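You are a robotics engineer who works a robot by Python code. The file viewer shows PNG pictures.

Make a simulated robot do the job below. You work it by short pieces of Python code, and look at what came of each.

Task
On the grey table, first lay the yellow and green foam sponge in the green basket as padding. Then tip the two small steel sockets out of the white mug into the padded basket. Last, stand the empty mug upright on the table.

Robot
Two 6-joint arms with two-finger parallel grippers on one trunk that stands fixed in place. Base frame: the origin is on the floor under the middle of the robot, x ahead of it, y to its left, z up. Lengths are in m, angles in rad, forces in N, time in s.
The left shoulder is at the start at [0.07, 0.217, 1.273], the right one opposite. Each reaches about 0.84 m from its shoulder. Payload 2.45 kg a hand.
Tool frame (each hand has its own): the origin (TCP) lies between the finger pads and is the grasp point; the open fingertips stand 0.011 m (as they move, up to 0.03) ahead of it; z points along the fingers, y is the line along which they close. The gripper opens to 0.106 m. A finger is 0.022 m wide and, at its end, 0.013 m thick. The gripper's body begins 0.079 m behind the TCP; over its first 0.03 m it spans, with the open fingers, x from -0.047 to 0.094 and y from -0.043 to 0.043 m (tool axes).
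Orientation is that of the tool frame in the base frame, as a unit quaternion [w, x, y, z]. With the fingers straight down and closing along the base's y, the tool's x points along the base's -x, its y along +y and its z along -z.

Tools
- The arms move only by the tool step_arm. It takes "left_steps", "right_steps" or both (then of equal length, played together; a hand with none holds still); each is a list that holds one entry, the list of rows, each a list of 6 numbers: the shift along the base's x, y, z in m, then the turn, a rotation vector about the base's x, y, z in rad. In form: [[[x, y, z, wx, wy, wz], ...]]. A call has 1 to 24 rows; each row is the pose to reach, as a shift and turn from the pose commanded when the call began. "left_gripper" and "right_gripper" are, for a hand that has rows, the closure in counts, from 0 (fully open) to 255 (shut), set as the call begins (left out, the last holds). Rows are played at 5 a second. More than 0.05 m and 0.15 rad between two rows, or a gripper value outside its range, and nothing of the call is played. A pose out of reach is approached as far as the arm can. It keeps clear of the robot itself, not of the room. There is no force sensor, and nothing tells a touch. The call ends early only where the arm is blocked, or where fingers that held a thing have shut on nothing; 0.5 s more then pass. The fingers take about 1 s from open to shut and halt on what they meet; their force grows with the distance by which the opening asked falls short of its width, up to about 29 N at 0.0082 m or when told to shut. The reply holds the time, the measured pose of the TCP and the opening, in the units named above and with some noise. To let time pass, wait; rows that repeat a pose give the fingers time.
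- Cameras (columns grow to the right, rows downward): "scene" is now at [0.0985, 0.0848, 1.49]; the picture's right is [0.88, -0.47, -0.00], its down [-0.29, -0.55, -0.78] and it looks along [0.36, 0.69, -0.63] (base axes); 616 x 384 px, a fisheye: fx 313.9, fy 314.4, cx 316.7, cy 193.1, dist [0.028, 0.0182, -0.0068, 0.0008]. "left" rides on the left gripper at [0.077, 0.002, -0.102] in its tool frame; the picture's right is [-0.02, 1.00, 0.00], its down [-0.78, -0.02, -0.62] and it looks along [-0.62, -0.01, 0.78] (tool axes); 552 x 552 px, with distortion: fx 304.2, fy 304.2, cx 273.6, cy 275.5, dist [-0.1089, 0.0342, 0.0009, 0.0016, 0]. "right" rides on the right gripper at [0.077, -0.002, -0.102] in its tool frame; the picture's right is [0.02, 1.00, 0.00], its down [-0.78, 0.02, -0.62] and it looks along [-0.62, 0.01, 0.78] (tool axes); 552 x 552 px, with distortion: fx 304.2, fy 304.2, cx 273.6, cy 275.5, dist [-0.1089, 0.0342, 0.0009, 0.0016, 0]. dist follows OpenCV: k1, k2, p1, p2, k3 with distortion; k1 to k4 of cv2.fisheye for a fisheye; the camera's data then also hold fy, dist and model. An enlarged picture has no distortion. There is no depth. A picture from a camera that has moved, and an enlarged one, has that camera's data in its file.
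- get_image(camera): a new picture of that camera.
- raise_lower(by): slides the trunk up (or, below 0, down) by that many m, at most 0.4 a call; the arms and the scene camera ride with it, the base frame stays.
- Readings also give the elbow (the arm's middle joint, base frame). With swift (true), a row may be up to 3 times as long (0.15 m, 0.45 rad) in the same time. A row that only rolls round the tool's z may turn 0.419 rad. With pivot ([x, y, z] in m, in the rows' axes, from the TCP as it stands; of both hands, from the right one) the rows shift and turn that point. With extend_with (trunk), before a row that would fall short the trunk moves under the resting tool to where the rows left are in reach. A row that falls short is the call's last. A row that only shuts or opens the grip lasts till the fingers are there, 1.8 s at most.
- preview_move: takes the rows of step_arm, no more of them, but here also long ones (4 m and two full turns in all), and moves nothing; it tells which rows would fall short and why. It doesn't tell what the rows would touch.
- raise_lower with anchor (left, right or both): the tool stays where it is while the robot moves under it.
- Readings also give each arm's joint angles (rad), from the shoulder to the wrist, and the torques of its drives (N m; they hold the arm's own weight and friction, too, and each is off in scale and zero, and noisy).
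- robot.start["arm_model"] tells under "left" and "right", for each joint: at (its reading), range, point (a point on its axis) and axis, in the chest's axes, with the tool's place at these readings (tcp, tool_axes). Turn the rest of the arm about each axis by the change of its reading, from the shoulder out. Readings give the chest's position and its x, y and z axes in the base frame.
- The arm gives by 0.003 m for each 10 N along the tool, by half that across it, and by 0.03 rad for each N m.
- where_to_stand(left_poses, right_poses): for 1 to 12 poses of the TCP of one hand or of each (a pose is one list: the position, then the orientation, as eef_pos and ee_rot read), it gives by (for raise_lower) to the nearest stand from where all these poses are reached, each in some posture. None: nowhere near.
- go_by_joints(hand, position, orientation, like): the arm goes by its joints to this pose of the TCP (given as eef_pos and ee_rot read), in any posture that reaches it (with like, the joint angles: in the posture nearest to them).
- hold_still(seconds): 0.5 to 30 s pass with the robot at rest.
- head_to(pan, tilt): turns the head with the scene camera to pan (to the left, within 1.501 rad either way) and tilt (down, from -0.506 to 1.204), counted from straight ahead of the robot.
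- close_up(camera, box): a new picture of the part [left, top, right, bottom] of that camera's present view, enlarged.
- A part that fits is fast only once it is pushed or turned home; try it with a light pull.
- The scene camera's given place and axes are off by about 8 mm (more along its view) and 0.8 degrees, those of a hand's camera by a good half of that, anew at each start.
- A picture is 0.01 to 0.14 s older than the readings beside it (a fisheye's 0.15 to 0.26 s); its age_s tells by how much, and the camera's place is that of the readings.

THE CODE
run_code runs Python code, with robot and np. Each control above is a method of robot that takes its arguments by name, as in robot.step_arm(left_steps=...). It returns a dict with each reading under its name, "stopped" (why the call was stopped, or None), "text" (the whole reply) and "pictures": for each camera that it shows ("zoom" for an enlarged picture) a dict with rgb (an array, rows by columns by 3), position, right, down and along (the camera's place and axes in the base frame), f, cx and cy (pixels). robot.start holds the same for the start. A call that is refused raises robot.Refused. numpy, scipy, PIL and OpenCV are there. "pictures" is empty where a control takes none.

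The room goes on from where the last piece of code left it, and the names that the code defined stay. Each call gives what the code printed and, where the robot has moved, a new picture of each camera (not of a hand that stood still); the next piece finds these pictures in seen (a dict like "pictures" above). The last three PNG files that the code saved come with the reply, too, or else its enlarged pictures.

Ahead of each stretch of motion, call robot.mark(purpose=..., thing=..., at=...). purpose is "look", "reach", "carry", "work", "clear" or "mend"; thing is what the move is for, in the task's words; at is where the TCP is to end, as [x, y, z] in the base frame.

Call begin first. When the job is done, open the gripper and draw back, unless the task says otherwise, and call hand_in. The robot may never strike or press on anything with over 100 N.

Request:
begin()

```text
The code runs in /workdir/runs/start0.
t: 0.0
left_eef_pos: [0.3867, 0.4639, 1.3193]
left_ee_rot: [-0.001, 0.0, 1.0, -0.001]
left_width: 0.1059
left_joint angles: [0.161, 2.281, 0.0, 1.578, 2.281, -1.726, 0.005]
left_joint torques: [7.55, 11.08, -0.07, -4.77, 0.07, -0.09, -0.02]
left_elbow: [0.0704, 0.4419, 1.4673]
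right_eef_pos: [0.6405, -0.2165, 1.0258]
right_ee_rot: [-0.001, 0.0, 1.0, -0.001]
right_width: 0.1061
right_joint angles: [0.983, 0.0, 0.0, 1.033, 0.0, -2.014, 0.0]
right_joint torques: [19.7, -1.2, 1.07, 8.59, -0.32, 0.08, 0.1]
right_elbow: [0.3344, -0.217, 1.1328]
trunk travel left (down, up): [-0.746, 0.194]
chest position: [0.0029, 0.0017, 1.2729]
chest axes: [[1.0, 0.0, -0.003], [0.0, 1.0, -0.0011], [0.003, 0.0011, 1.0]]
head pan, tilt: [1.084, 0.674]
at 0 s; pictures: scene, right, left
```

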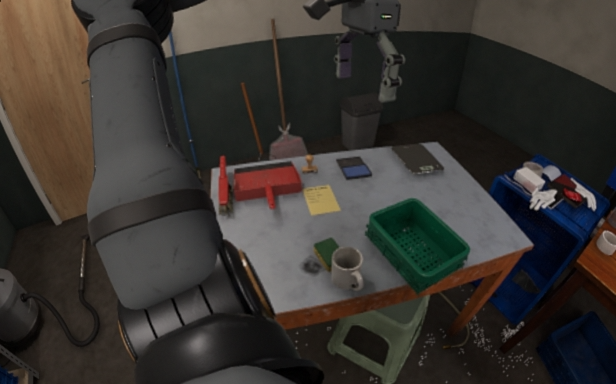

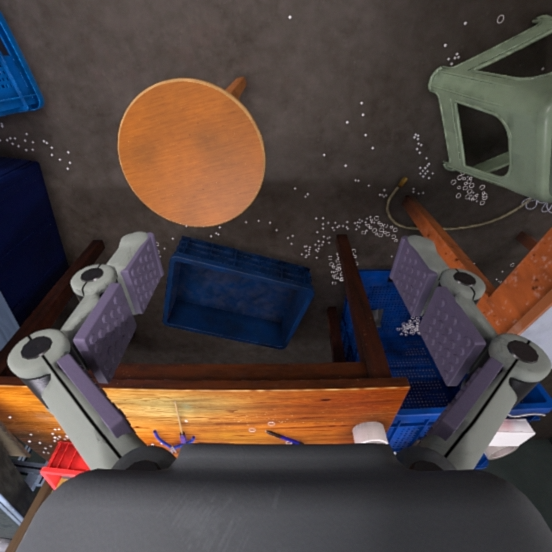

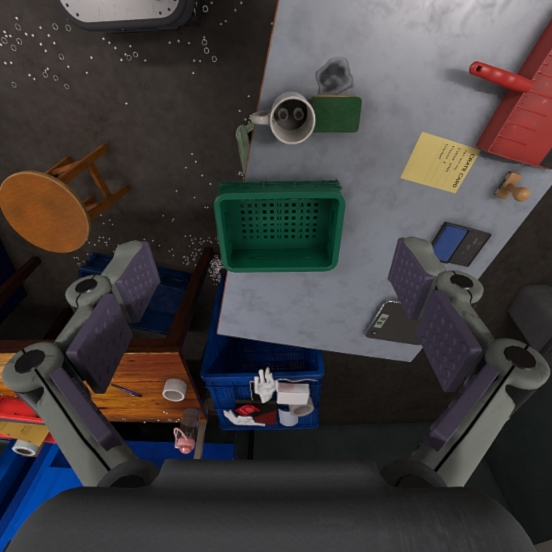

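```python
import json
print(robot.start.keys())
print(robot.start['arm_model'])
for k,p in robot.start['pictures'].items():
    print(k,{a:b for a,b in p.items() if a!='rgb'})
z1=robot.close_up(camera='left',box=[230,50,390,210])
z2=robot.close_up(camera='scene',box=[290,215,390,315])
z3=robot.close_up(camera='left',box=[200,140,360,300])
for z in (z1,z2,z3):
    print({a:b for a,b in z['pictures']['zoom'].items() if a!='rgb'}, z['pictures']['zoom']['rgb'].shape)
```

```text
dict_keys(['stopped', 'text', 't', 'left_eef_pos', 'left_ee_rot', 'left_width', 'left_joint angles', 'left_joint torques', 'left_elbow', 'right_eef_pos', 'right_ee_rot', 'right_width', 'right_joint angles', 'right_joint torques', 'right_elbow', 'trunk travel left (down, up)', 'chest position', 'chest axes', 'head pan, tilt', 'pictures', 'arm_model'])
{'left': {'at': [0.16109, 2.28115, 0.0, 1.57725, 2.28167, -1.72561, 0.00436], 'range': [[-1.15192, 2.96706], [-0.40143, 2.56563], [0.0, 0.0], [0.03491, 2.51327], [-2.86234, 2.86234], [-2.00713, 0.95993], [-3.00197, 3.00197]], 'point': [[0.0661, 0.1462, 0.0008], [0.0661, 0.2153, 0.0009], [0.0566, 0.2829, 0.0584], [0.0636, 0.4407, 0.1974], [0.1625, 0.4625, 0.2329], [0.379, 0.4614, 0.2678], [0.3792, 0.4615, 0.2128]], 'axis': [[0.0, -1.0, -0.0011], [0.9866, -0.0002, 0.1633], [0.0, 0.0, 0.0], [0.1238, 0.653, -0.7472], [-0.9872, 0.0051, -0.1592], [-0.0049, -1.0, -0.0015], [-0.005, -0.0015, 1.0]], 'slides': [False, False, False, False, False, False, False], 'tcp': [0.38, 0.4617, 0.0508], 'tool_axes': [[-1.0, 0.0005, -0.005], [0.0005, 1.0, 0.0015], [0.005, 0.0015, -1.0]]}, 'right': {'at': [0.98297, 0.00035, 0.0, 1.03376, 0.00017, -2.01481, -0.00017], 'range': [[-1.15192, 2.96706], [-0.40143, 2.56563], [0.0, 0.0], [0.03491, 2.51327], [-2.86234, 2.86234], [-2.00713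, 0.95993], [-3.00197, 3.00197]], 'point': [[0.0661, -0.1491, 0.0005], [0.0661, -0.2181, 0.0004], [0.1406, -0.2181, -0.0489], [0.3306, -0.218, -0.1392], [0.4364, -0.2181, -0.1211], [0.6339, -0.2182, -0.0259], [0.6342, -0.2181, -0.0809]], 'axis': [[0.0, -1.0, -0.0011], [-0.5521, 0.0009, -0.8338], [0.0, 0.0, 0.0], [-0.0002, -1.0, -0.001], [0.9009, -0.0006, 0.4341], [-0.0001, -1.0, -0.0012], [0.005, 0.0012, -1.0]], 'slides': [False, False, False, False, False, False, False], 'tcp': [0.635, -0.2179, -0.2429], 'tool_axes': [[-1.0, 0.0, -0.005], [0.0, 1.0, 0.0012], [0.005, 0.0012, -1.0]]}}
scene {'position': array([0.0985, 0.0848, 1.49  ]), 'right': array([ 0.884 , -0.4675, -0.0022]), 'down': array([-0.2942, -0.5526, -0.7798]), 'along': array([ 0.3634,  0.69  , -0.626 ]), 'f': 313.9, 'cx': 316.7, 'cy': 193.1, 'fy': 314.4, 'dist': array([ 0.028 ,  0.0182, -0.0068,  0.0008]), 'model': 'fisheye', 'age_s': 0.205}
right {'position': array([ 0.5639, -0.2171,  1.1281]), 'right': array([-0.021 ,  0.9998, -0.0029]), 'down': array([0.7837, 0.0183, 0.6209]), 'along': array([ 0.6207,  0.0107, -0.784 ]), 'f': 304.2, 'cx': 273.6, 'cy': 275.5, 'fy': 304.2, 'dist': array([-0.1089,  0.0342,  0.0009,  0.0016,  0.    ]), 'model': 'radial', 'age_s': 0.097}
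left {'position': array([0.3106, 0.4671, 1.4227]), 'right': array([ 0.0219,  0.9998, -0.    ]), 'down': array([ 0.7835, -0.0172,  0.6212]), 'along': array([ 0.621 , -0.0137, -0.7836]), 'f': 304.2, 'cx': 273.6, 'cy': 275.5, 'fy': 304.2, 'dist': array([-0.1089,  0.0342,  0.0009,  0.0016,  0.    ]), 'model': 'radial', 'age_s': 0.126}
{'position': array([0.3106, 0.4671, 1.4227]), 'right': array([ 0.0219,  0.9998, -0.    ]), 'down': array([ 0.7835, -0.0172,  0.6212]), 'along': array([ 0.621 , -0.0137, -0.7836]), 'f': 956.8, 'cx': 154.0, 'cy': 759.4, 'age_s': 0.126} (552, 552, 3)
{'position': array([0.0985, 0.0848, 1.49  ]), 'right': array([ 0.884 , -0.4675, -0.0022]), 'down': array([-0.2942, -0.5526, -0.7798]), 'along': array([ 0.3634,  0.69  , -0.626 ]), 'f': 1790.6, 'cx': 165.1, 'cy': -125.0, 'age_s': 0.205} (616, 616, 3)
{'position': array([0.3106, 0.4671, 1.4227]), 'right': array([ 0.0219,  0.9998, -0.    ]), 'down': array([ 0.7835, -0.0172,  0.6212]), 'along': array([ 0.621 , -0.0137, -0.7836]), 'f': 1019.1, 'cx': 254.2, 'cy': 468.5, 'age_s': 0.126} (552, 552, 3)
at 0 s; pictures: 002_zoom.png, 003_zoom.png, 004_zoom.png
```

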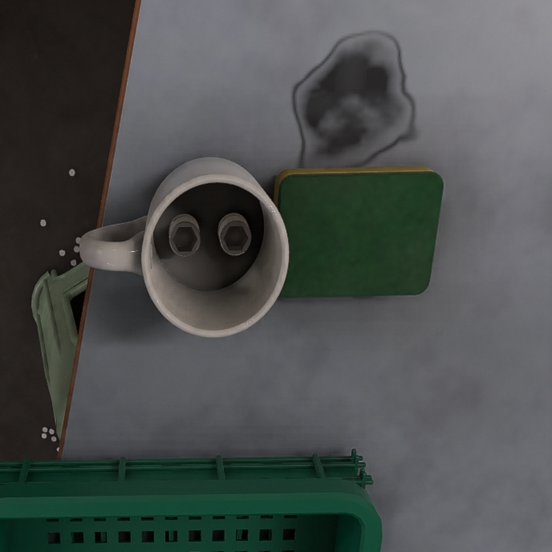

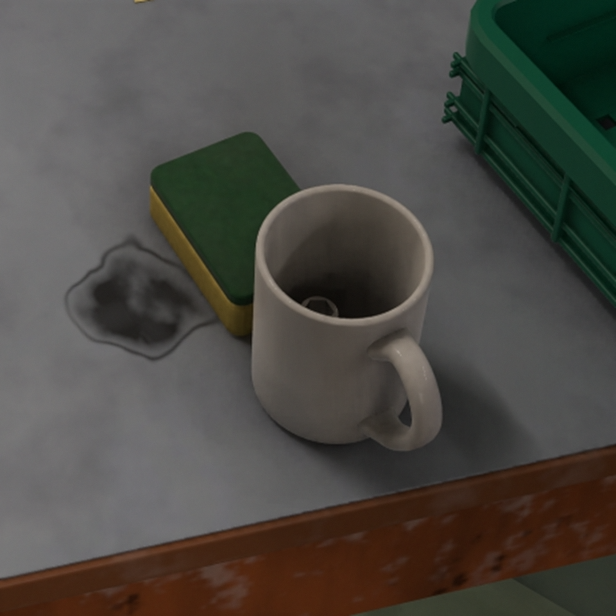

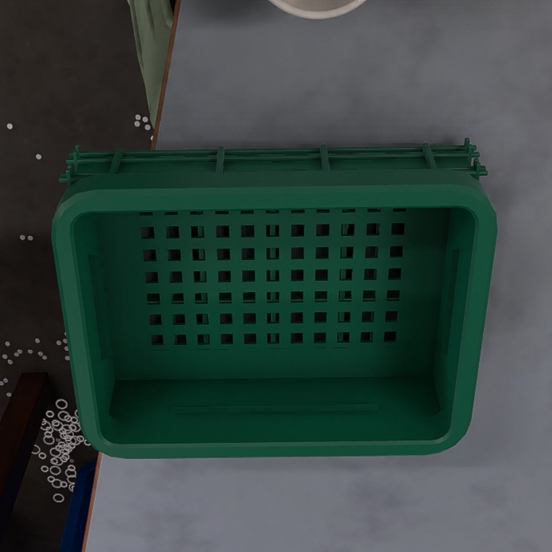

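```python
import cv2
from PIL import Image
Z1,Z2,Z3=[z['pictures']['zoom'] for z in (z1,z2,z3)]
def ray(p,u,v):
    if 'model' in p:
        K=np.array([[p['f'],0,p['cx']],[0,p['fy'],p['cy']],[0,0,1]])
        pt=np.array([[[u,v]]],float)
        if p['model']=='fisheye': x,y=cv2.fisheye.undistortPoints(pt,K,np.array(p['dist']))[0,0]
        else: x,y=cv2.undistortPoints(pt,K,np.array(p['dist']))[0,0]
    else: x,y=(u-p['cx'])/p['f'],(v-p['cy'])/p['f']
    d=x*np.array(p['right'])+y*np.array(p['down'])+np.array(p['along'])
    return np.array(p['position']),d/np.linalg.norm(d)
def tri(*obs):
    A=np.zeros((3,3));b=np.zeros(3);rs=[]
    for p,u,v in obs:
        o,d=ray(p,u,v);M=np.eye(3)-np.outer(d,d);A+=M;b+=M@o;rs.append((o,M))
    X=np.linalg.solve(A,b)
    return X.round(4),[round(float(np.linalg.norm(M@(X-o))),4) for o,M in rs]
def onz(p,u,v,z):
    o,d=ray(p,u,v);return (o+d*(z-o[2])/d[2]).round(4)
def proj(p,X):
    X=np.array(X,float)-p['position'];c=np.array([X@p['right'],X@p['down'],X@p['along']]).T
    c=np.atleast_2d(c)
    if 'model' in p:
        K=np.array([[p['f'],0,p['cx']],[0,p['fy'],p['cy']],[0,0,1]])
        if p['model']=='fisheye': return cv2.fisheye.projectPoints(c[None],np.zeros(3),np.zeros(3),K,np.array(p['dist']))[0].reshape(-1,2)
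        return cv2.projectPoints(c,np.zeros(3),np.zeros(3),K,np.array(p['dist']))[0].reshape(-1,2)
    return c[:,:2]/c[:,2:]*p['f']+[p['cx'],p['cy']]
print('sponge c1',tri((Z1,441,173),(Z2,151,170)))
print('sponge c2',tri((Z1,428,292),(Z2,253,130)))
print('sponge c3',tri((Z1,279,174),(Z2,234,303)))
print('mug rim ctr',tri((Z1,215,255),(Z2,345,254)))
print('stain',tri((Z1,296,88),(Z2,155,359)),tri((Z1,415,108),(Z2,110,247)),tri((Z1,385,33),(Z2,67,294)))
z4=robot.close_up(camera='scene',box=[355,185,475,305]);Z4=z4['pictures']['zoom']
z5=robot.close_up(camera='scene',box=[290,160,370,240]);Z5=z5['pictures']['zoom']
z6=robot.close_up(camera='left',box=[380,110,500,230]);Z6=z6['pictures']['zoom']
```

```text
sponge c1 (array([0.3827, 0.6268, 0.8077]), [0.0064, 0.0064])
sponge c2 (array([0.4439, 0.6297, 0.8043]), [0.0064, 0.0064])
sponge c3 (array([0.3812, 0.538 , 0.8038]), [0.007, 0.007])
mug rim ctr (array([0.4113, 0.4989, 0.8646]), [0.0049, 0.0049])
stain (array([0.3443, 0.5487, 0.7707]), [0.0068, 0.0068]) (array([0.3543, 0.6157, 0.7757]), [0.0073, 0.0073]) (array([0.32  , 0.5932, 0.7838]), [0.0075, 0.0075])
at 0 s; pictures: 005_zoom.png, 006_zoom.png, 007_zoom.png
```

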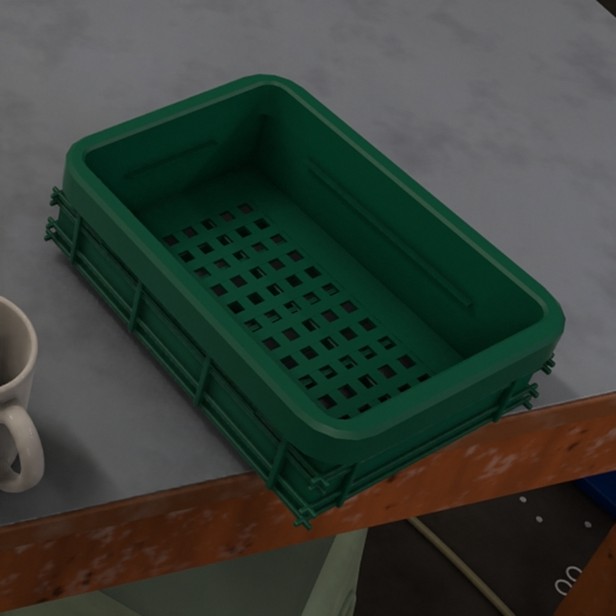

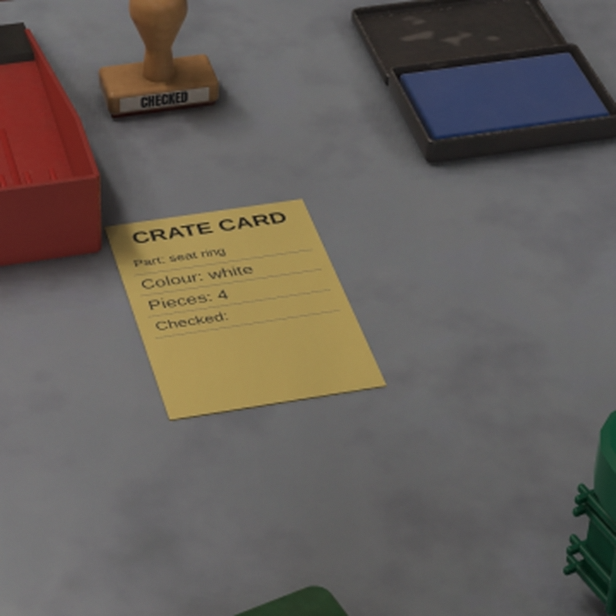

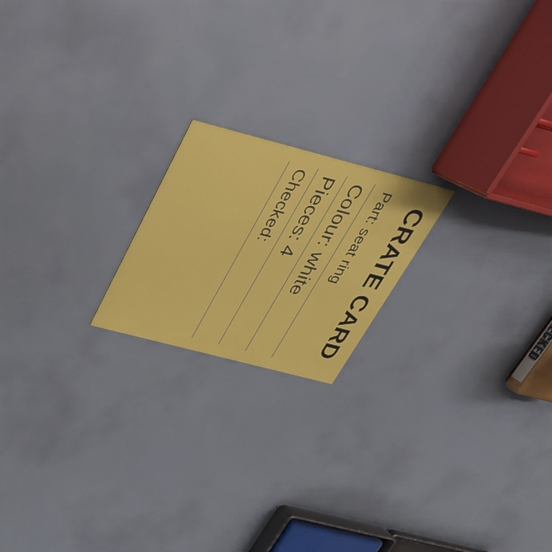

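```python
print(tri((Z6,194,120),(Z5,170,419)),tri((Z6,91,325),(Z5,386,385)),tri((Z6,333,383),(Z5,302,199)),tri((Z6,455,191),(Z5,107,228)))
print('basket inner rim corners')
print(tri((Z3,470,211),(Z4,86,153)))
print(tri((Z3,446,436),(Z4,272,84)))
print(tri((Z3,105,440),(Z4,542,312)))
print(tri((Z3,78,215),(Z4,338,419)))
print('ribs',tri((Z3,467,140),(Z4,47,237)),tri((Z3,77,148),(Z4,298,523)))
for z in (0.80,0.81):
  print('sponge',[onz(Z1,u,v,z) for u,v in [(275,170),(445,170),(428,295),(282,297)]])
print('mug',[onz(Z1,u,v,0.865) for u,v in [(141,255),(289,255),(215,174),(215,337)]])
print('handle',[onz(Z1,u,v,0.84) for u,v in [(80,252),(140,256)]])
print('sockets',[onz(Z1,u,v,0.80) for u,v in [(185,238),(236,237),(170,238),(200,238)]])
S=robot.start['pictures']
print('table edge',[onz(S['left'],u,v,0.775) for u,v in [(279,0),(250,130),(218,333),(410,361)]])
```

```text
(array([0.4478, 0.7696, 0.7783]), [0.0075, 0.0075]) (array([0.5454, 0.7428, 0.7804]), [0.007, 0.007]) (array([0.5784, 0.8788, 0.7846]), [0.0071, 0.0071]) (array([0.4824, 0.9063, 0.7809]), [0.0075, 0.0075])
basket inner rim corners
(array([0.5533, 0.5853, 0.8798]), [0.0042, 0.0042])
(array([0.7146, 0.5876, 0.8742]), [0.0048, 0.0048])
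(array([0.7157, 0.359 , 0.8704]), [0.0048, 0.0048])
(array([0.558 , 0.3603, 0.8657]), [0.0033, 0.0033])
ribs (array([0.5426, 0.597 , 0.796 ]), [0.0058, 0.0058]) (array([0.5456, 0.3514, 0.788 ]), [0.0055, 0.0055])
sponge [array([0.3859, 0.533 , 0.8   ]), array([0.388 , 0.6278, 0.8   ]), array([0.4523, 0.6283, 0.8   ]), array([0.4515, 0.5409, 0.8   ])]
sponge [array([0.3847, 0.5319, 0.81  ]), array([0.3868, 0.6252, 0.81  ]), array([0.4501, 0.6257, 0.81  ]), array([0.4493, 0.5397, 0.81  ])]
mug [array([0.4148, 0.458 , 0.865 ]), array([0.4165, 0.5356, 0.865 ]), array([0.3791, 0.4961, 0.865 ]), array([0.4564, 0.4975, 0.865 ])]
handle [array([0.4173, 0.4242, 0.84  ]), array([0.42 , 0.457, 0.84 ])]
sockets [array([0.4187, 0.4827, 0.8   ]), array([0.4188, 0.5122, 0.8   ]), array([0.4185, 0.474 , 0.8   ]), array([0.4189, 0.4914, 0.8   ])]
table edge [array([0.2426, 0.4767, 0.775 ]), array([0.45  , 0.4164, 0.775 ]), array([1.0565, 0.2712, 0.775 ]), array([1.2294, 0.9405, 0.775 ])]
at 0 s; pictures: none, as the robot has not moved
```

```python
from scipy.spatial.transform import Rotation as Ro, Slerp
from scipy.optimize import least_squares
z7=robot.close_up(camera='scene',box=[295,0,415,120]);Z7=z7['pictures']['zoom']
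z8=robot.close_up(camera='left',box=[330,220,552,500]);Z8=z8['pictures']['zoom']
AM=robot.start['arm_model']['left']
q_at=np.array(AM['at']);rng=np.array(AM['range']);PT=np.array(AM['point']);AX=np.array(AM['axis'])
CH0=np.array(robot.start['chest position']);CA=np.array(robot.start['chest axes']).T
J=[0,1,3,4,5,6]
def fk(q,dz=0,pts=False):
    R=np.eye(3);t=np.zeros(3);P=[]
    for i in range(7):
        P.append(CA@(R@PT[i]+t)+CH0+[0,0,dz])
        if i==2: continue
        Ri=Ro.from_rotvec(AX[i]/np.linalg.norm(AX[i])*(q[i]-q_at[i])).as_matrix()
        t=t+R@(PT[i]-Ri@PT[i]);R=R@Ri
    p=CA@(R@np.array(AM['tcp'])+t)+CH0+[0,0,dz];Rt=CA@R@np.array(AM['tool_axes']).T
    return (p,Rt,np.array(P)) if pts else (p,Rt)
def ik(p,R,q0,dz=0):
    def f(x):
        q=np.zeros(7);q[J]=x;a,b=fk(q,dz)
        return np.r_[a-p,0.2*Ro.from_matrix(b@R.T).as_rotvec()]
    r=least_squares(f,np.clip(np.array(q0)[J],rng[J,0]+1e-4,rng[J,1]-1e-4),bounds=(rng[J,0],rng[J,1]))
    q=np.zeros(7);q[J]=r.x
    return q,np.linalg.norm(r.fun)
print(fk(q_at,0,True))
```

```text
(array([0.3830524 , 0.46345588, 1.32205213]), array([[-1.00001500e+00,  5.04500000e-04,  2.00000000e-03],
       [ 4.94500000e-04,  1.00000165e+00,  4.00000000e-04],
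       [-2.00055000e-03,  3.98500000e-04, -1.00001665e+00]]), array([[0.0690024 , 0.14790088, 1.27334088],
       [0.0690027 , 0.21700099, 1.27336487],
       [0.0596752 , 0.28466424, 1.33081901],
       [0.0670922 , 0.44261714, 1.46962443],
       [0.1660987 , 0.46445619, 1.50480375],
       [0.3827034 , 0.46339458, 1.53905546],
       [0.3827384 , 0.46343408, 1.48405475]]))
at 0 s; pictures: 008_zoom.png, 009_zoom.png
```

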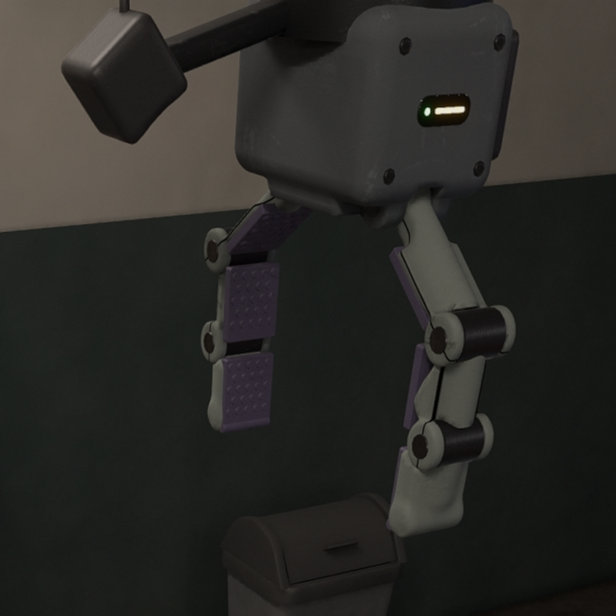

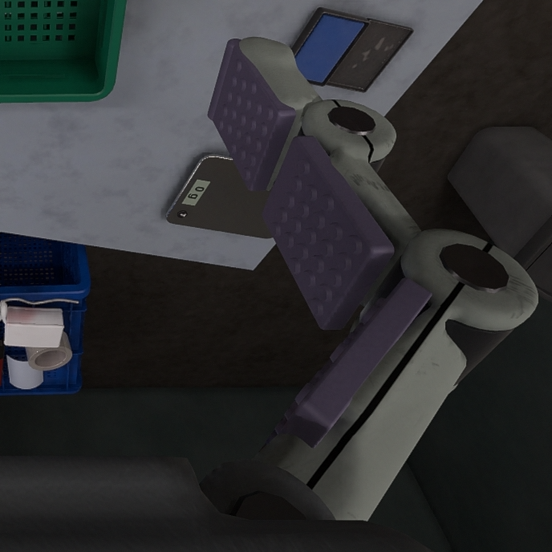

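```python
def q2R(q): return Ro.from_quat([q[1],q[2],q[3],q[0]]).as_matrix()
def R2q(R):
    q=Ro.from_matrix(R).as_quat();return [float(q[3]),float(q[0]),float(q[1]),float(q[2])]
P0=np.array(robot.start['left_eef_pos']);R0=q2R(robot.start['left_ee_rot'])
def ontool(p,u,v,ax,val,P=P0,R=R0):
    o,d=ray(p,u,v);o=R.T@(o-P);d=R.T@d
    return (o+d*(val-o[ax])/d[ax]).round(4)
print('cam in tool',R0.T@(Z8['position']-P0))
for n,uv in dict(tip=(228,40),tipfar=(208,115),padbase=(283,117),padbasefar=(251,189),mid1=(296,138),mid2=(377,255),mid2far=(322,328)).items():
    print(n,ontool(Z8,*uv,1,0.053))
for n,uv in dict(k2=(351,119),k2out=(397,135),k1=(473,266),k1out=(538,295)).items():
    print(n,ontool(Z8,*uv,0,0.012),ontool(Z8,*uv,0,0.010))
# scene's view of the finger pads
for pt in [(0.011,0.053,0.011),(-0.011,0.053,0.011),(0.011,-0.053,0.011),(0.077,0.002,-0.102)]:
    print(pt,proj(Z7,P0+R0@np.array(pt)))
def frame(t,x):
    t=np.array(t,float);t/=np.linalg.norm(t);x=np.array(x,float);x-=t*(x@t);x/=np.linalg.norm(x)
    return np.c_[x,np.cross(t,x),t]
Rs=frame([0,0,-1],[0,1,0])
for dz in (0,-0.1,-0.15,-0.2,-0.25):
    print(dz)
    q,e=ik([0.418,0.585,0.805],Rs,q_at,dz);print(' sponge',q.round(2),round(e,4),fk(q,dz,True)[2][3].round(3))
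    q,e=ik([0.63,0.46,0.81],Rs,q,dz);print(' place',q.round(2),round(e,4),fk(q,dz,True)[2][3].round(3))
    q,e=ik([0.63,0.46,0.93],Rs,q,dz);print(' above',q.round(2),round(e,4),fk(q,dz,True)[2][3].round(3))
```

```text
cam in tool [ 0.07630665  0.00299335 -0.10325379]
tip [0.0107 0.053  0.0023]
tipfar [-0.0105  0.053   0.0019]
padbase [ 0.0123  0.053  -0.0267]
padbasefar [-0.0078  0.053  -0.0254]
mid1 [ 0.0122  0.053  -0.0322]
mid2 [ 0.0133  0.053  -0.0573]
mid2far [-0.007   0.053  -0.0562]
k2 [ 0.012   0.065  -0.0272] [ 0.01    0.0669 -0.0248]
k2out [ 0.012   0.0706 -0.0317] [ 0.01    0.0727 -0.0295]
k1 [ 0.012   0.0658 -0.0584] [ 0.01    0.0677 -0.057 ]
k1out [ 0.012   0.071  -0.0628] [ 0.01    0.0731 -0.0616]
(0.011, 0.053, 0.011) [[231.74974884 473.0102186 ]]
(-0.011, 0.053, 0.011) [[277.89603362 464.05089678]]
(0.011, -0.053, 0.011) [[394.21841218 568.83781778]]
(0.077, 0.002, -0.102) [[152.63473475 185.06870547]]
0
 sponge [ 0.19  0.87  0.    1.05  0.86 -1.42 -1.96] 0.0 [0.135 0.444 1.09 ]
 place [ 1.04  0.38  0.    0.19  0.2  -1.17 -1.96] 0.0259 [0.322 0.327 1.158]
 above [ 1.24  0.4   0.    0.19  0.13 -1.45 -1.97] 0.0011 [0.338 0.333 1.213]
-0.1
 sponge [ 0.1   1.11  0.    1.3   1.1  -1.55 -1.81] 0.0 [0.112 0.483 1.043]
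 place [ 1.21  0.4   0.    0.19  0.14 -1.41 -1.97] 0.0041 [0.336 0.332 1.103]
 above [ 1.2   0.43  0.    0.56  0.15 -1.8  -1.94] 0.0 [0.332 0.34  1.104]
-0.15
 sponge [ 0.08  1.23  0.    1.37  1.23 -1.58 -1.76] 0.0 [0.106 0.498 1.028]
 place [ 1.17  0.41  0.    0.41  0.16 -1.61 -1.95] 0.0 [0.331 0.336 1.044]
 above [ 1.29  0.43  0.    0.57  0.12 -1.88 -1.95] 0.0 [0.337 0.34  1.077]
-0.2
 sponge [ 0.08  1.36  0.    1.42  1.35 -1.62 -1.72] 0.0 [0.104 0.508 1.013]
 place [ 1.18  0.43  0.    0.54  0.16 -1.75 -1.94] 0.0 [0.331 0.34  0.997]
 above [ 1.42  0.42  0.    0.49  0.06 -1.93 -1.96] 0.0 [0.342 0.338 1.063]
-0.25
 sponge [-0.16  1.72  0.    1.43  1.74 -1.43 -1.71] 0.0 [0.105 0.511 1.062]
 place [-0.93  2.57  0.    1.06  2.86 -0.97 -1.92] 0.0432 [0.287 0.379 1.148]
 above [-0.76  2.57  0.    0.97  2.86 -1.21 -1.93] 0.051 [0.263 0.379 1.184]
at 0 s; pictures: none, as the robot has not moved
```

```python
D=np.deg2rad
def Rx(a): return Ro.from_rotvec([D(a),0,0]).as_matrix()
def Ry(a): return Ro.from_rotvec([0,D(a),0]).as_matrix()
def Rz(a): return Ro.from_rotvec([0,0,D(a)]).as_matrix()
Rm=frame([0,1,0],[0,0,1])
qs=np.array([0.19,0.87,0,1.05,0.86,-1.42,-1.96])
for dz in (-0.08,-0.12,-0.16):
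    print(dz)
    def T(n,p,R,q0=qs):
        q,e=ik(p,R,q0,dz);print('  ',n,q.round(2),round(e,4),fk(q,dz,True)[2][3].round(3));return q
    T('pre',[0.418,0.582,0.91],Rs);T('sponge',[0.418,0.585,0.805],Rs)
    T('above',[0.625,0.473,0.92],Ry(-4)@Rs);q=T('place',[0.633,0.473,0.812],Ry(-4)@Rs)
    q=T('premug',[0.418,0.39,0.83],Rm,q);q=T('mug',[0.418,0.49,0.825],Rm,q);q=T('lift',[0.43,0.48,0.94],Rm,q)
    for th in (45,90,110,135):
        R=Rz(15)@Ry(-12*min(1,th/90))@Rx(-th)@Rm
        lip=np.array([0.635,0.45,0.885 if th<=90 else 0.86])+[0,0,0.07*(th<60)]
        q=T('pour%d'%th,lip-R@[0.042,0,0.044],R,q)
q1,e=ik([0.418,0.58,1.03],Rs,qs,0)
for s in np.linspace(0,1,6):
    p,R,P=fk(q_at+(q1-q_at)*s,0,True);print(p.round(3),R[:,2].round(2),P[3].round(3))
```

```text
-0.08
   pre [ 0.07  1.33  0.    1.42  1.32 -1.6  -1.72] 0.0 [0.103 0.506 1.124]
   sponge [ 0.11  1.05  0.    1.26  1.05 -1.53 -1.84] 0.0 [0.115 0.476 1.051]
   above [ 1.05  0.48  0.    0.72  0.26 -1.75 -1.93] 0.0 [0.313 0.353 1.087]
   place [ 1.17  0.42  0.    0.19  0.19 -1.32 -2.  ] 0.0034 [0.33  0.339 1.114]
   premug [ 0.75 -0.06  0.    0.03 -1.58 -1.92 -0.78] 0.0792 [0.292 0.198 0.996]
   mug [ 0.74  0.11  0.    0.03 -1.57 -1.73 -0.78] 0.0749 [0.29  0.25  0.995]
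   lift [ 0.94  0.12  0.    0.03 -1.57 -1.88 -0.98] 0.1211 [0.325 0.254 1.043]
   pour45 [ 1.14  0.04  0.    0.56 -0.78 -1.75 -1.43] 0.0 [0.352 0.228 1.096]
   pour90 [ 0.85  0.39  0.    1.12  0.27 -1.78 -1.5 ] 0.0 [0.295 0.331 1.034]
   pour110 [ 0.82  0.57  0.    0.99  0.75 -1.68 -1.58] 0.0 [0.273 0.376 1.044]
   pour135 [ 1.11  0.65  0.    0.32  1.07 -1.64 -2.  ] 0.0 [0.294 0.397 1.115]
-0.12
   pre [ 0.09  1.41  0.    1.44  1.4  -1.64 -1.7 ] 0.0 [0.103 0.511 1.11 ]
   sponge [ 0.09  1.16  0.    1.33  1.15 -1.56 -1.79] 0.0 [0.109 0.489 1.037]
   above [ 1.11  0.48  0.    0.75  0.25 -1.83 -1.93] 0.0 [0.318 0.354 1.061]
   place [ 1.1   0.44  0.    0.43  0.22 -1.5  -1.97] 0.0 [0.323 0.343 1.058]
   premug [-0.01 -0.14  0.    1.58 -1.71 -1.57 -1.57] 0.0 [0.096 0.176 0.858]
   mug [-0.01  0.17  0.    1.56 -1.4  -1.57 -1.55] 0.0 [0.096 0.267 0.86 ]
   lift [ 0.06  0.19  0.    1.85 -1.38 -1.62 -1.9 ] 0.0 [0.116 0.274 0.864]
   pour45 [ 1.17  0.04  0.    0.63 -0.8  -1.82 -1.5 ] 0.0 [0.354 0.228 1.065]
   pour90 [ 0.91  0.4   0.    1.14  0.26 -1.87 -1.5 ] 0.0 [0.304 0.332 1.009]
   pour110 [ 0.88  0.58  0.    1.03  0.75 -1.76 -1.55] 0.0 [0.28  0.379 1.017]
   pour135 [ 1.06  0.68  0.    0.51  1.12 -1.72 -1.87] 0.0 [0.286 0.403 1.066]
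-0.16
   pre [ 0.19  1.43  0.    1.44  1.41 -1.74 -1.7 ] 0.0 [0.106 0.512 1.078]
   sponge [ 0.08  1.26  0.    1.38  1.25 -1.59 -1.75] 0.0 [0.106 0.5   1.025]
   above [ 1.18  0.48  0.    0.75  0.22 -1.9  -1.94] 0.0 [0.324 0.354 1.04 ]
   place [ 1.09  0.45  0.    0.57  0.23 -1.63 -1.95] 0.0 [0.32  0.347 1.016]
   premug [-0.01 -0.16  0.    1.71 -1.73 -1.55 -1.69] 0.0 [0.094 0.17  0.819]
   mug [-0.01  0.2   0.    1.69 -1.38 -1.59 -1.67] 0.0 [0.094 0.275 0.821]
   lift [ 0.1   0.22  0.    1.93 -1.37 -1.65 -2.02] 0.0 [0.127 0.281 0.827]
   pour45 [ 1.22  0.04  0.    0.65 -0.82 -1.87 -1.56] 0.0 [0.359 0.228 1.04 ]
   pour90 [ 0.99  0.4   0.    1.14  0.24 -1.94 -1.51] 0.0 [0.315 0.332 0.988]
   pour110 [ 0.95  0.58  0.    1.04  0.74 -1.83 -1.53] 0.0 [0.288 0.38  0.993]
   pour135 [ 1.09  0.69  0.    0.59  1.13 -1.78 -1.79] 0.0 [0.286 0.407 1.034]
[0.383 0.463 1.322] [ 0.  0. -1.] [0.067 0.443 1.47 ]
[0.396 0.503 1.276] [ 0.02 -0.   -1.  ] [0.076 0.472 1.429]
[0.407 0.536 1.223] [ 0.03 -0.   -1.  ] [0.085 0.495 1.383]
[0.414 0.56  1.163] [ 0.03 -0.   -1.  ] [0.092 0.509 1.334]
[0.418 0.575 1.098] [ 0.02 -0.   -1.  ] [0.098 0.514 1.283]
[0.418 0.58  1.03 ] [ 0.  0. -1.] [0.102 0.511 1.232]
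at 0 s; pictures: none, as the robot has not moved
```

```python
robot.mark(purpose='reach',thing='yellow and green foam sponge',at=[0.418,0.58,0.806])
r=robot.go_by_joints(hand='left',position=[0.418,0.58,1.04],orientation=R2q(Rs),like=[float(v) for v in q1])
print(r['text'])
rA=robot.get_image(camera='left');A=rA['pictures']['left']
print(proj(A,[[0.418,0.58,0.805],[0.418,0.497,0.865],[0.635,0.473,0.87]]))
```

```text
t: 2.5
left_eef_pos: [0.4208, 0.5807, 1.0395]
left_ee_rot: [-0.001, 0.707, 0.707, -0.001]
left_width: 0.1059
left_joint angles: [0.058, 1.477, 0.0, 1.456, 1.466, -1.618, -1.684]
left_joint torques: [9.68, 15.35, -0.06, 0.81, -0.04, -0.06, 0.01]
left_elbow: [0.0974, 0.5118, 1.2451]
right_eef_pos: [0.64, -0.2169, 1.026]
right_ee_rot: [-0.001, 0.0, 1.0, -0.001]
right_width: 0.1061
right_joint angles: [0.983, 0.002, 0.0, 1.037, 0.0, -2.019, -0.002]
right_joint torques: [20.39, -1.68, 0.96, 8.21, -0.31, 0.12, 0.12]
right_elbow: [0.3337, -0.2149, 1.1328]
trunk travel left (down, up): [-0.746, 0.194]
chest position: [0.0038, 0.0016, 1.272]
chest axes: [[1.0, 0.0, -0.0032], [0.0, 1.0, -0.0015], [0.0032, 0.0015, 1.0]]
head pan, tilt: [1.084, 0.674]
[[272.50002292 137.20950698]
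 [273.79385558 234.34102933]
 [470.03949247 254.09977653]]
at 2 s; pictures: scene, left
```

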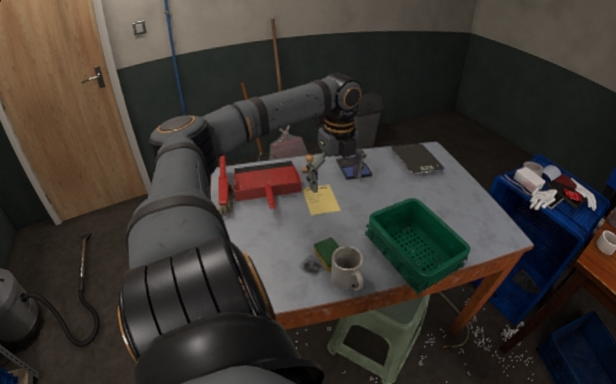

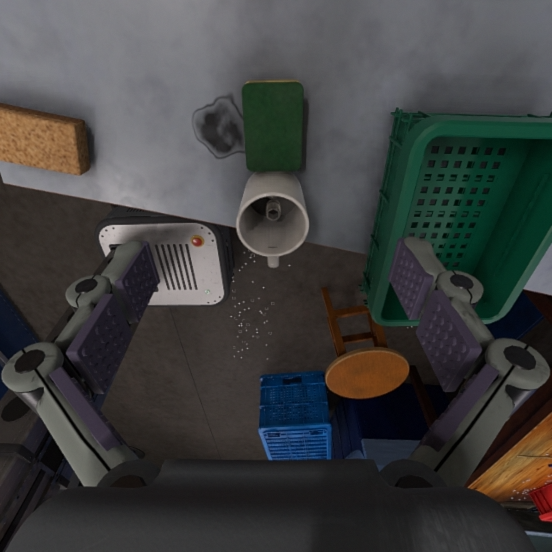

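```python
A1=robot.close_up(camera='left',box=[185,65,315,195])['pictures']['zoom']
A2=robot.close_up(camera='left',box=[215,160,330,275])['pictures']['zoom']
A3=robot.close_up(camera='left',box=[330,100,552,335])['pictures']['zoom']
```

```text
at 2 s; pictures: 013_zoom.png, 014_zoom.png, 015_zoom.png
```

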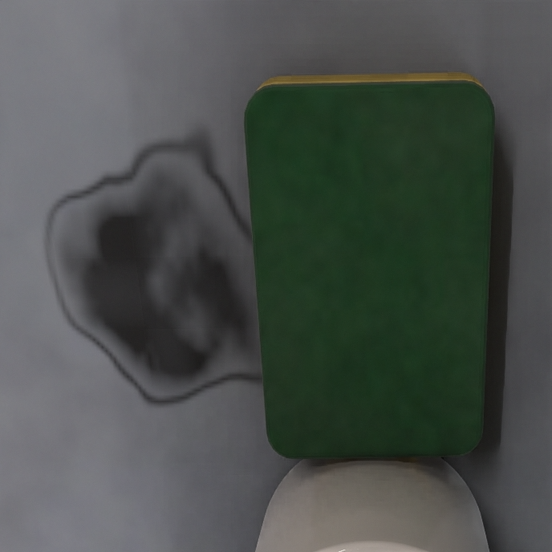

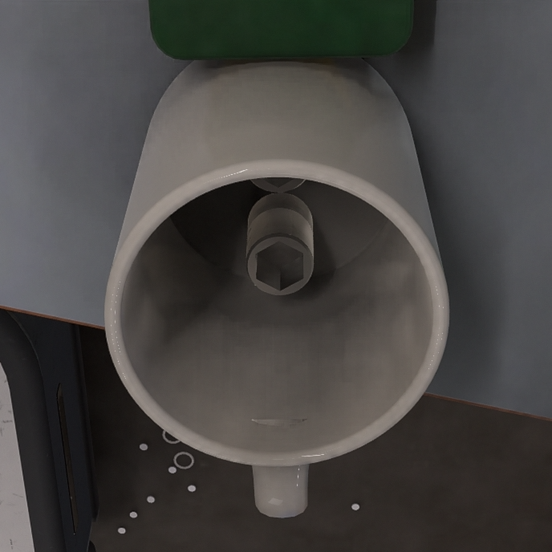

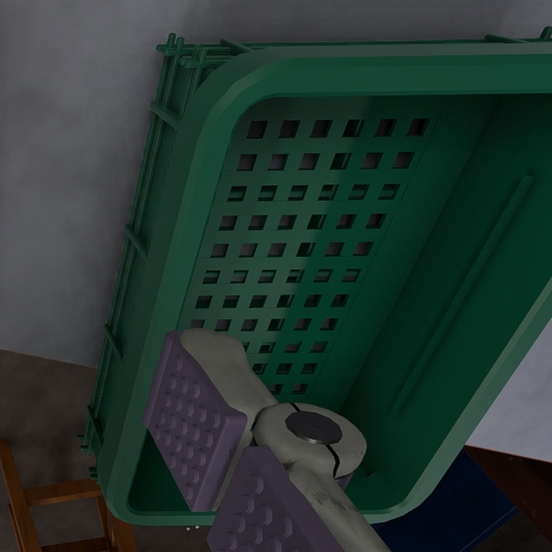

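```python
print('stain',tri((Z1,296,88),(A1,149,400)),tri((Z1,385,33),(A1,56,204)),tri((Z1,402,76),(A1,132,177)))
print('sponge',tri((Z1,441,175),(A1,251,95)),tri((Z1,426,291),(A1,486,91)),tri((Z1,282,177),(A1,273,451)))
print('socket',tri((Z1,185,238),(A2,279,265)))
def circ(p,uvs,z):
    X=np.array([onz(p,u,v,z)[:2] for u,v in uvs])
    s=np.linalg.lstsq(np.c_[2*X,np.ones(len(X))],(X**2).sum(1),rcond=None)[0]
    return s[:2].round(4),round(float(np.sqrt(s[2]+s[0]**2+s[1]**2)),4)
for z in (0.86,0.87,0.88):
    print(z,circ(Z1,[(141,255),(289,255),(215,174),(215,337)],z),circ(A2,[(105,312),(449,312),(278,160),(278,465)],z),circ(Z2,[(256,248),(434,260),(340,184),(350,325)],z))
for z in (0.80,0.81,0.82):
    print(z,[onz(A1,u,v,z) for u,v in [(245,120),(495,120),(266,430),(483,430),(370,82),(370,457)]])
print('hole',tri((Z3,391,337),(A3,417,128),(Z4,246,209)))
```

```text
stain (array([0.3496, 0.5472, 0.7636]), [0.0014, 0.0014]) (array([0.3264, 0.5981, 0.7449]), [0.0016, 0.0016]) (array([0.3485, 0.6072, 0.7512]), [0.0015, 0.0015])
sponge (array([0.3905, 0.6285, 0.7925]), [0.0011, 0.0011]) (array([0.4491, 0.6283, 0.7968]), [0.0019, 0.0019]) (array([0.3895, 0.5391, 0.7882]), [0.0016, 0.0016])
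socket (array([0.4181, 0.4834, 0.7935]), [0.0017, 0.0017])
0.86 (array([0.4187, 0.497 ]), 0.0391) (array([0.4168, 0.5034]), 0.0379) (array([0.4095, 0.5048]), 0.0396)
0.87 (array([0.4168, 0.4965]), 0.0384) (array([0.417, 0.509]), 0.0366) (array([0.4046, 0.4981]), 0.0389)
0.88 (array([0.4149, 0.4959]), 0.0377) (array([0.4172, 0.5145]), 0.0352) (array([0.3997, 0.4915]), 0.0383)
0.8 [array([0.3884, 0.6246, 0.8   ]), array([0.4496, 0.6233, 0.8   ]), array([0.3877, 0.5497, 0.8   ]), array([0.4493, 0.5486, 0.8   ]), array([0.4192, 0.6317, 0.8   ]), array([0.4171, 0.5415, 0.8   ])]
0.81 [array([0.3894, 0.6256, 0.81  ]), array([0.4488, 0.6244, 0.81  ]), array([0.3887, 0.553 , 0.81  ]), array([0.4485, 0.5518, 0.81  ]), array([0.4192, 0.6325, 0.81  ]), array([0.4172, 0.545 , 0.81  ])]
0.82 [array([0.3904, 0.6266, 0.82  ]), array([0.448 , 0.6254, 0.82  ]), array([0.3897, 0.5562, 0.82  ]), array([0.4477, 0.5551, 0.82  ]), array([0.4193, 0.6333, 0.82  ]), array([0.4174, 0.5484, 0.82  ])]
hole (array([0.6888, 0.5601, 0.7861]), [0.0068, 0.0024, 0.0046])
at 2 s; pictures: none, as the robot has not moved
```

```python
r=robot.raise_lower(by=-0.12);print(r['text'])
rB=robot.get_image(camera='left');B=rB['pictures']['left']
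B1=robot.close_up(camera='left',box=[145,70,335,260])['pictures']['zoom']
B2=robot.close_up(camera='left',box=[195,205,355,365])['pictures']['zoom']
B3=robot.close_up(camera='left',box=[372,110,552,290])['pictures']['zoom']
```

```text
t: 4.6
left_eef_pos: [0.4201, 0.5804, 0.9195]
left_ee_rot: [-0.002, 0.707, 0.707, -0.001]
left_width: 0.1059
left_joint angles: [0.065, 1.468, 0.0, 1.456, 1.457, -1.621, -1.684]
left_joint torques: [9.12, 15.32, -0.2, 0.35, -0.04, -0.06, -0.04]
left_elbow: [0.0988, 0.5124, 1.1264]
right_eef_pos: [0.6405, -0.2162, 0.9066]
right_ee_rot: [-0.001, 0.0, 1.0, -0.001]
right_width: 0.1061
right_joint angles: [0.984, 0.002, 0.0, 1.033, 0.0, -2.016, -0.002]
right_joint torques: [19.76, -0.89, 0.79, 8.13, -0.26, 0.18, 0.09]
right_elbow: [0.333, -0.2146, 1.0151]
trunk travel left (down, up): [-0.626, 0.314]
chest position: [0.0033, 0.0012, 1.1532]
chest axes: [[1.0, 0.0, -0.003], [0.0, 1.0, -0.0015], [0.003, 0.0015, 1.0]]
head pan, tilt: [1.084, 0.674]
at 5 s; pictures: scene, right, left, 018_zoom.png, 019_zoom.png, 020_zoom.png
```

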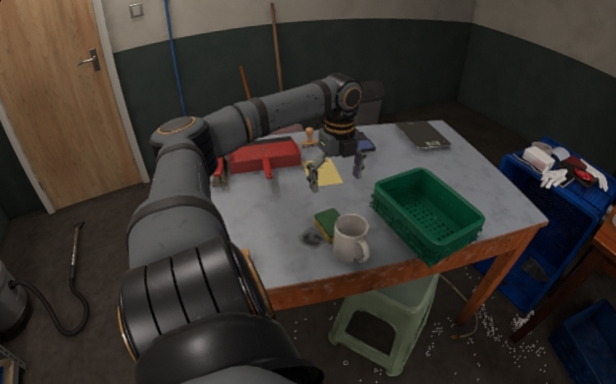

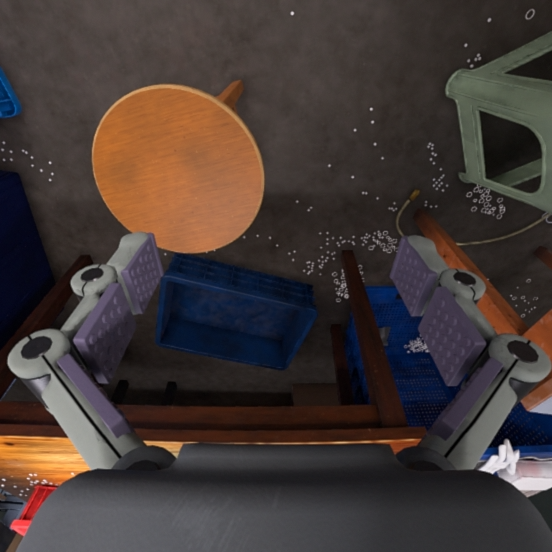

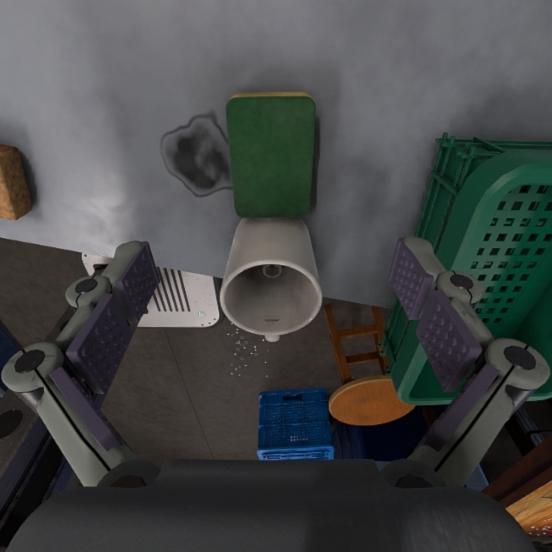

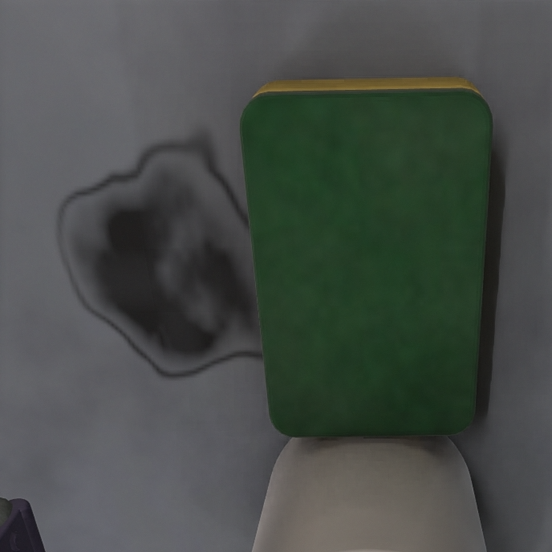

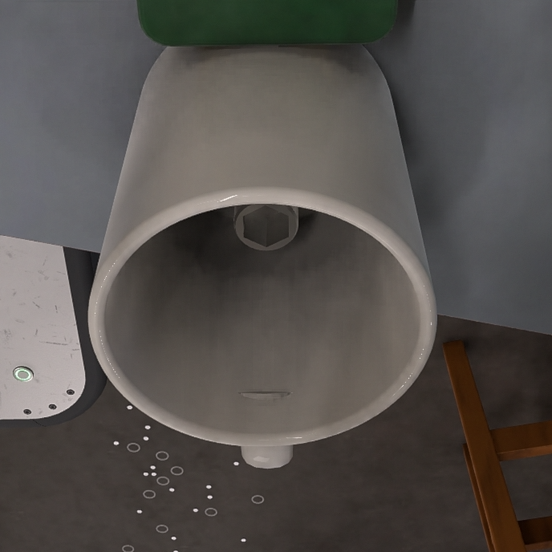

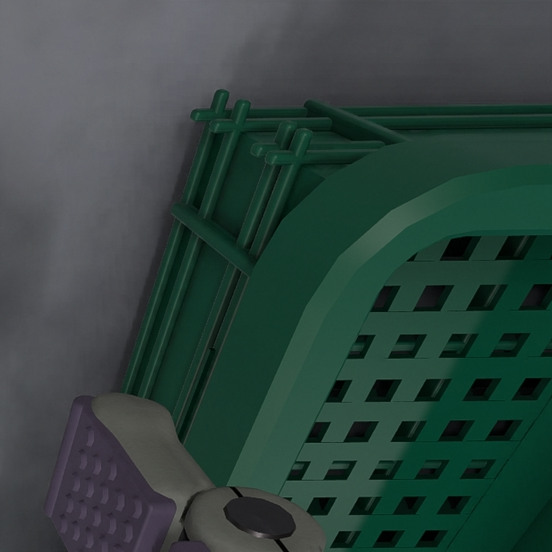

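```python
def ortho(p,z,x0,y0,x1,y1,res=0.0004):
    xs=np.arange(x0,x1,res);ys=np.arange(y0,y1,res)
    X,Y=np.meshgrid(xs,ys);uv=proj(p,np.c_[X.ravel(),Y.ravel(),np.full(X.size,z)]).astype(np.float32)
    return cv2.remap(p['rgb'],uv[:,0].reshape(X.shape),uv[:,1].reshape(X.shape),cv2.INTER_LINEAR)
def match(ref,p,c,z,h=0.012,s=0.025,res=0.0004):
    g=lambda a:(lambda b:b-cv2.GaussianBlur(b,(0,0),8))(cv2.GaussianBlur(a.astype(np.float32).mean(2),(0,0),1.2))
    t=g(ortho(ref,z,c[0]-h,c[1]-h,c[0]+h,c[1]+h));im=g(ortho(p,z,c[0]-h-s,c[1]-h-s,c[0]+h+s,c[1]+h+s))
    m=cv2.matchTemplate(im,t,cv2.TM_CCOEFF_NORMED);j,i=np.unravel_index(m.argmax(),m.shape)
    return proj(p,[c[0]-s+i*res,c[1]-s+j*res,z])[0],m.max()
tracks=[]
for uv in [(170,372),(66,205),(140,165),(130,290)]:
    c=onz(B1,*uv,0.762);tr=[(B1,*uv,'h')]
    for p,k in ((A1,'h'),(Z1,'h'),(Z2,'s')):
        w,sc=match(B1,p,c,0.762);tr.append((p,*w,k));print(w.round(1),round(sc,2),end=' | ')
    print();tracks.append(tr)
for a,b in [((194,120),(170,419)),((91,325),(386,385)),((333,383),(302,199)),((455,191),(107,228))]:
    tracks.append([(Z6,*a,'h'),(Z5,*b,'s')])
NT=len(tracks)
tracks.append([(Z1,185,238,'h'),(A2,279,265,'h'),(B2,266,225,'h')])
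tracks.append([(B3,297,156,'h'),(A3,195,62,'h'),(Z3,476,172,'h'),(Z4,58,195,'s')])
tracks.append([(Z3,391,337,'h'),(A3,417,128,'h'),(Z4,246,209,'s')])
tracks.append([(Z3,396,229,'h'),(A3,256,130,'h')])
def corr(p,e):
    Rc=np.c_[p['right'],p['down'],p['along']];q=dict(p)
    q['position']=p['position']+Rc@e[:3];Rn=Rc@Ro.from_rotvec(e[3:]).as_matrix()
    q['right'],q['down'],q['along']=Rn.T;return q
def BA(tracks,NT):
    X0=np.array([tri(*[o[:3] for o in tr])[0] for tr in tracks])
    def f(x):
        eh,es,zt=x[:6],x[6:12],x[12];X=x[13:].reshape(-1,3);res=[eh[:3]/0.003,eh[3:]/0.006,es[:3]/0.007,es[3:]/0.011]
        for i,tr in enumerate(tracks):
            for p,u,v,k in tr: res.append((proj(corr(p,eh if k=='h' else es),X[i])[0]-[u,v])/p['f']/0.002)
            if i<NT: res.append([(X[i,2]-zt)/0.001])
        return np.concatenate(res)
    r=least_squares(f,np.r_[np.zeros(12),0.765,X0.ravel()],loss='soft_l1',x_scale=0.01)
    sd=np.sqrt(np.diag(np.linalg.inv(r.jac.T@r.jac)))
    print('eh',r.x[:6].round(4),'es',r.x[6:12].round(4),'zt',r.x[12].round(4),sd[12].round(4));print(r.x[13:].reshape(-1,3).round(4));print(r.fun.round(1))
    return r.x[:6],r.x[6:12],r.x[12]
eh,es,zt=BA(tracks,NT)
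```

```text
[157.2 397.2] 0.96 | [295.7  92.7] 0.97 | [157.  355.8] 0.96 | 
[ 58.2 208.4] 0.84 | [394.6  42.9] 0.92 | [ 68.3 293.2] 0.91 | 
[134.  167.2] 0.95 | [406.8  94.7] 0.95 | [101.9 261.5] 0.93 | 
[117.4 303.9] 0.88 | [345.6  73.7] 0.88 | [116.3 320.9] 0.87 | 
eh [ 0.0007 -0.0012 -0.0025  0.0016  0.0005  0.0013] es [ 0.0048  0.0048  0.0017 -0.003   0.0056 -0.0062] zt 0.7567 0.0044
[[0.3504 0.5492 0.7566]
 [0.3286 0.6025 0.7569]
 [0.3527 0.6126 0.7568]
 [0.3423 0.5768 0.7566]
 [0.4563 0.7782 0.7567]
 [0.5579 0.7522 0.7567]
 [0.5943 0.8962 0.7567]
 [0.4928 0.9213 0.7567]
 [0.4173 0.4846 0.79  ]
 [0.5573 0.601  0.8155]
 [0.6988 0.5596 0.7721]
 [0.6153 0.5594 0.7689]]
[ 0.2 -0.4 -0.8  0.3  0.1  0.2  0.7  0.7  0.2 -0.3  0.5 -0.6  0.1 -0.2
 -0.4  0.4  0.2  0.3 -0.   0.1 -0.1  0.4 -0.5 -1.1  0.5 -0.1  0.2  0.2
  0.2  0.2 -0.1 -0.1 -0.2 -0.1 -0.2  0.2  0.4  0.2  0.1 -0.1 -0.1 -0.2
  0.2  0.1  0.5  0.1  0.1 -0.1  0.  -0.   0.1 -0.  -0.   0.  -0.1  0.2
 -0.1 -0.  -0.  -0.1  0.1 -0.2 -0.  -0.1  0.  -0.1 -0.2 -0.   0.1  0.1
 -0.3  0.4  0.2 -0.2 -0.5 -0.3  3.9  1.   0.7 -0.7 -0.3 -0.1 -0.8 -1.5
  0.5  0.  -0.5  0.1 -0.1 -1.1  0.4  0.1]
at 5 s; pictures: none, as the robot has not moved
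```

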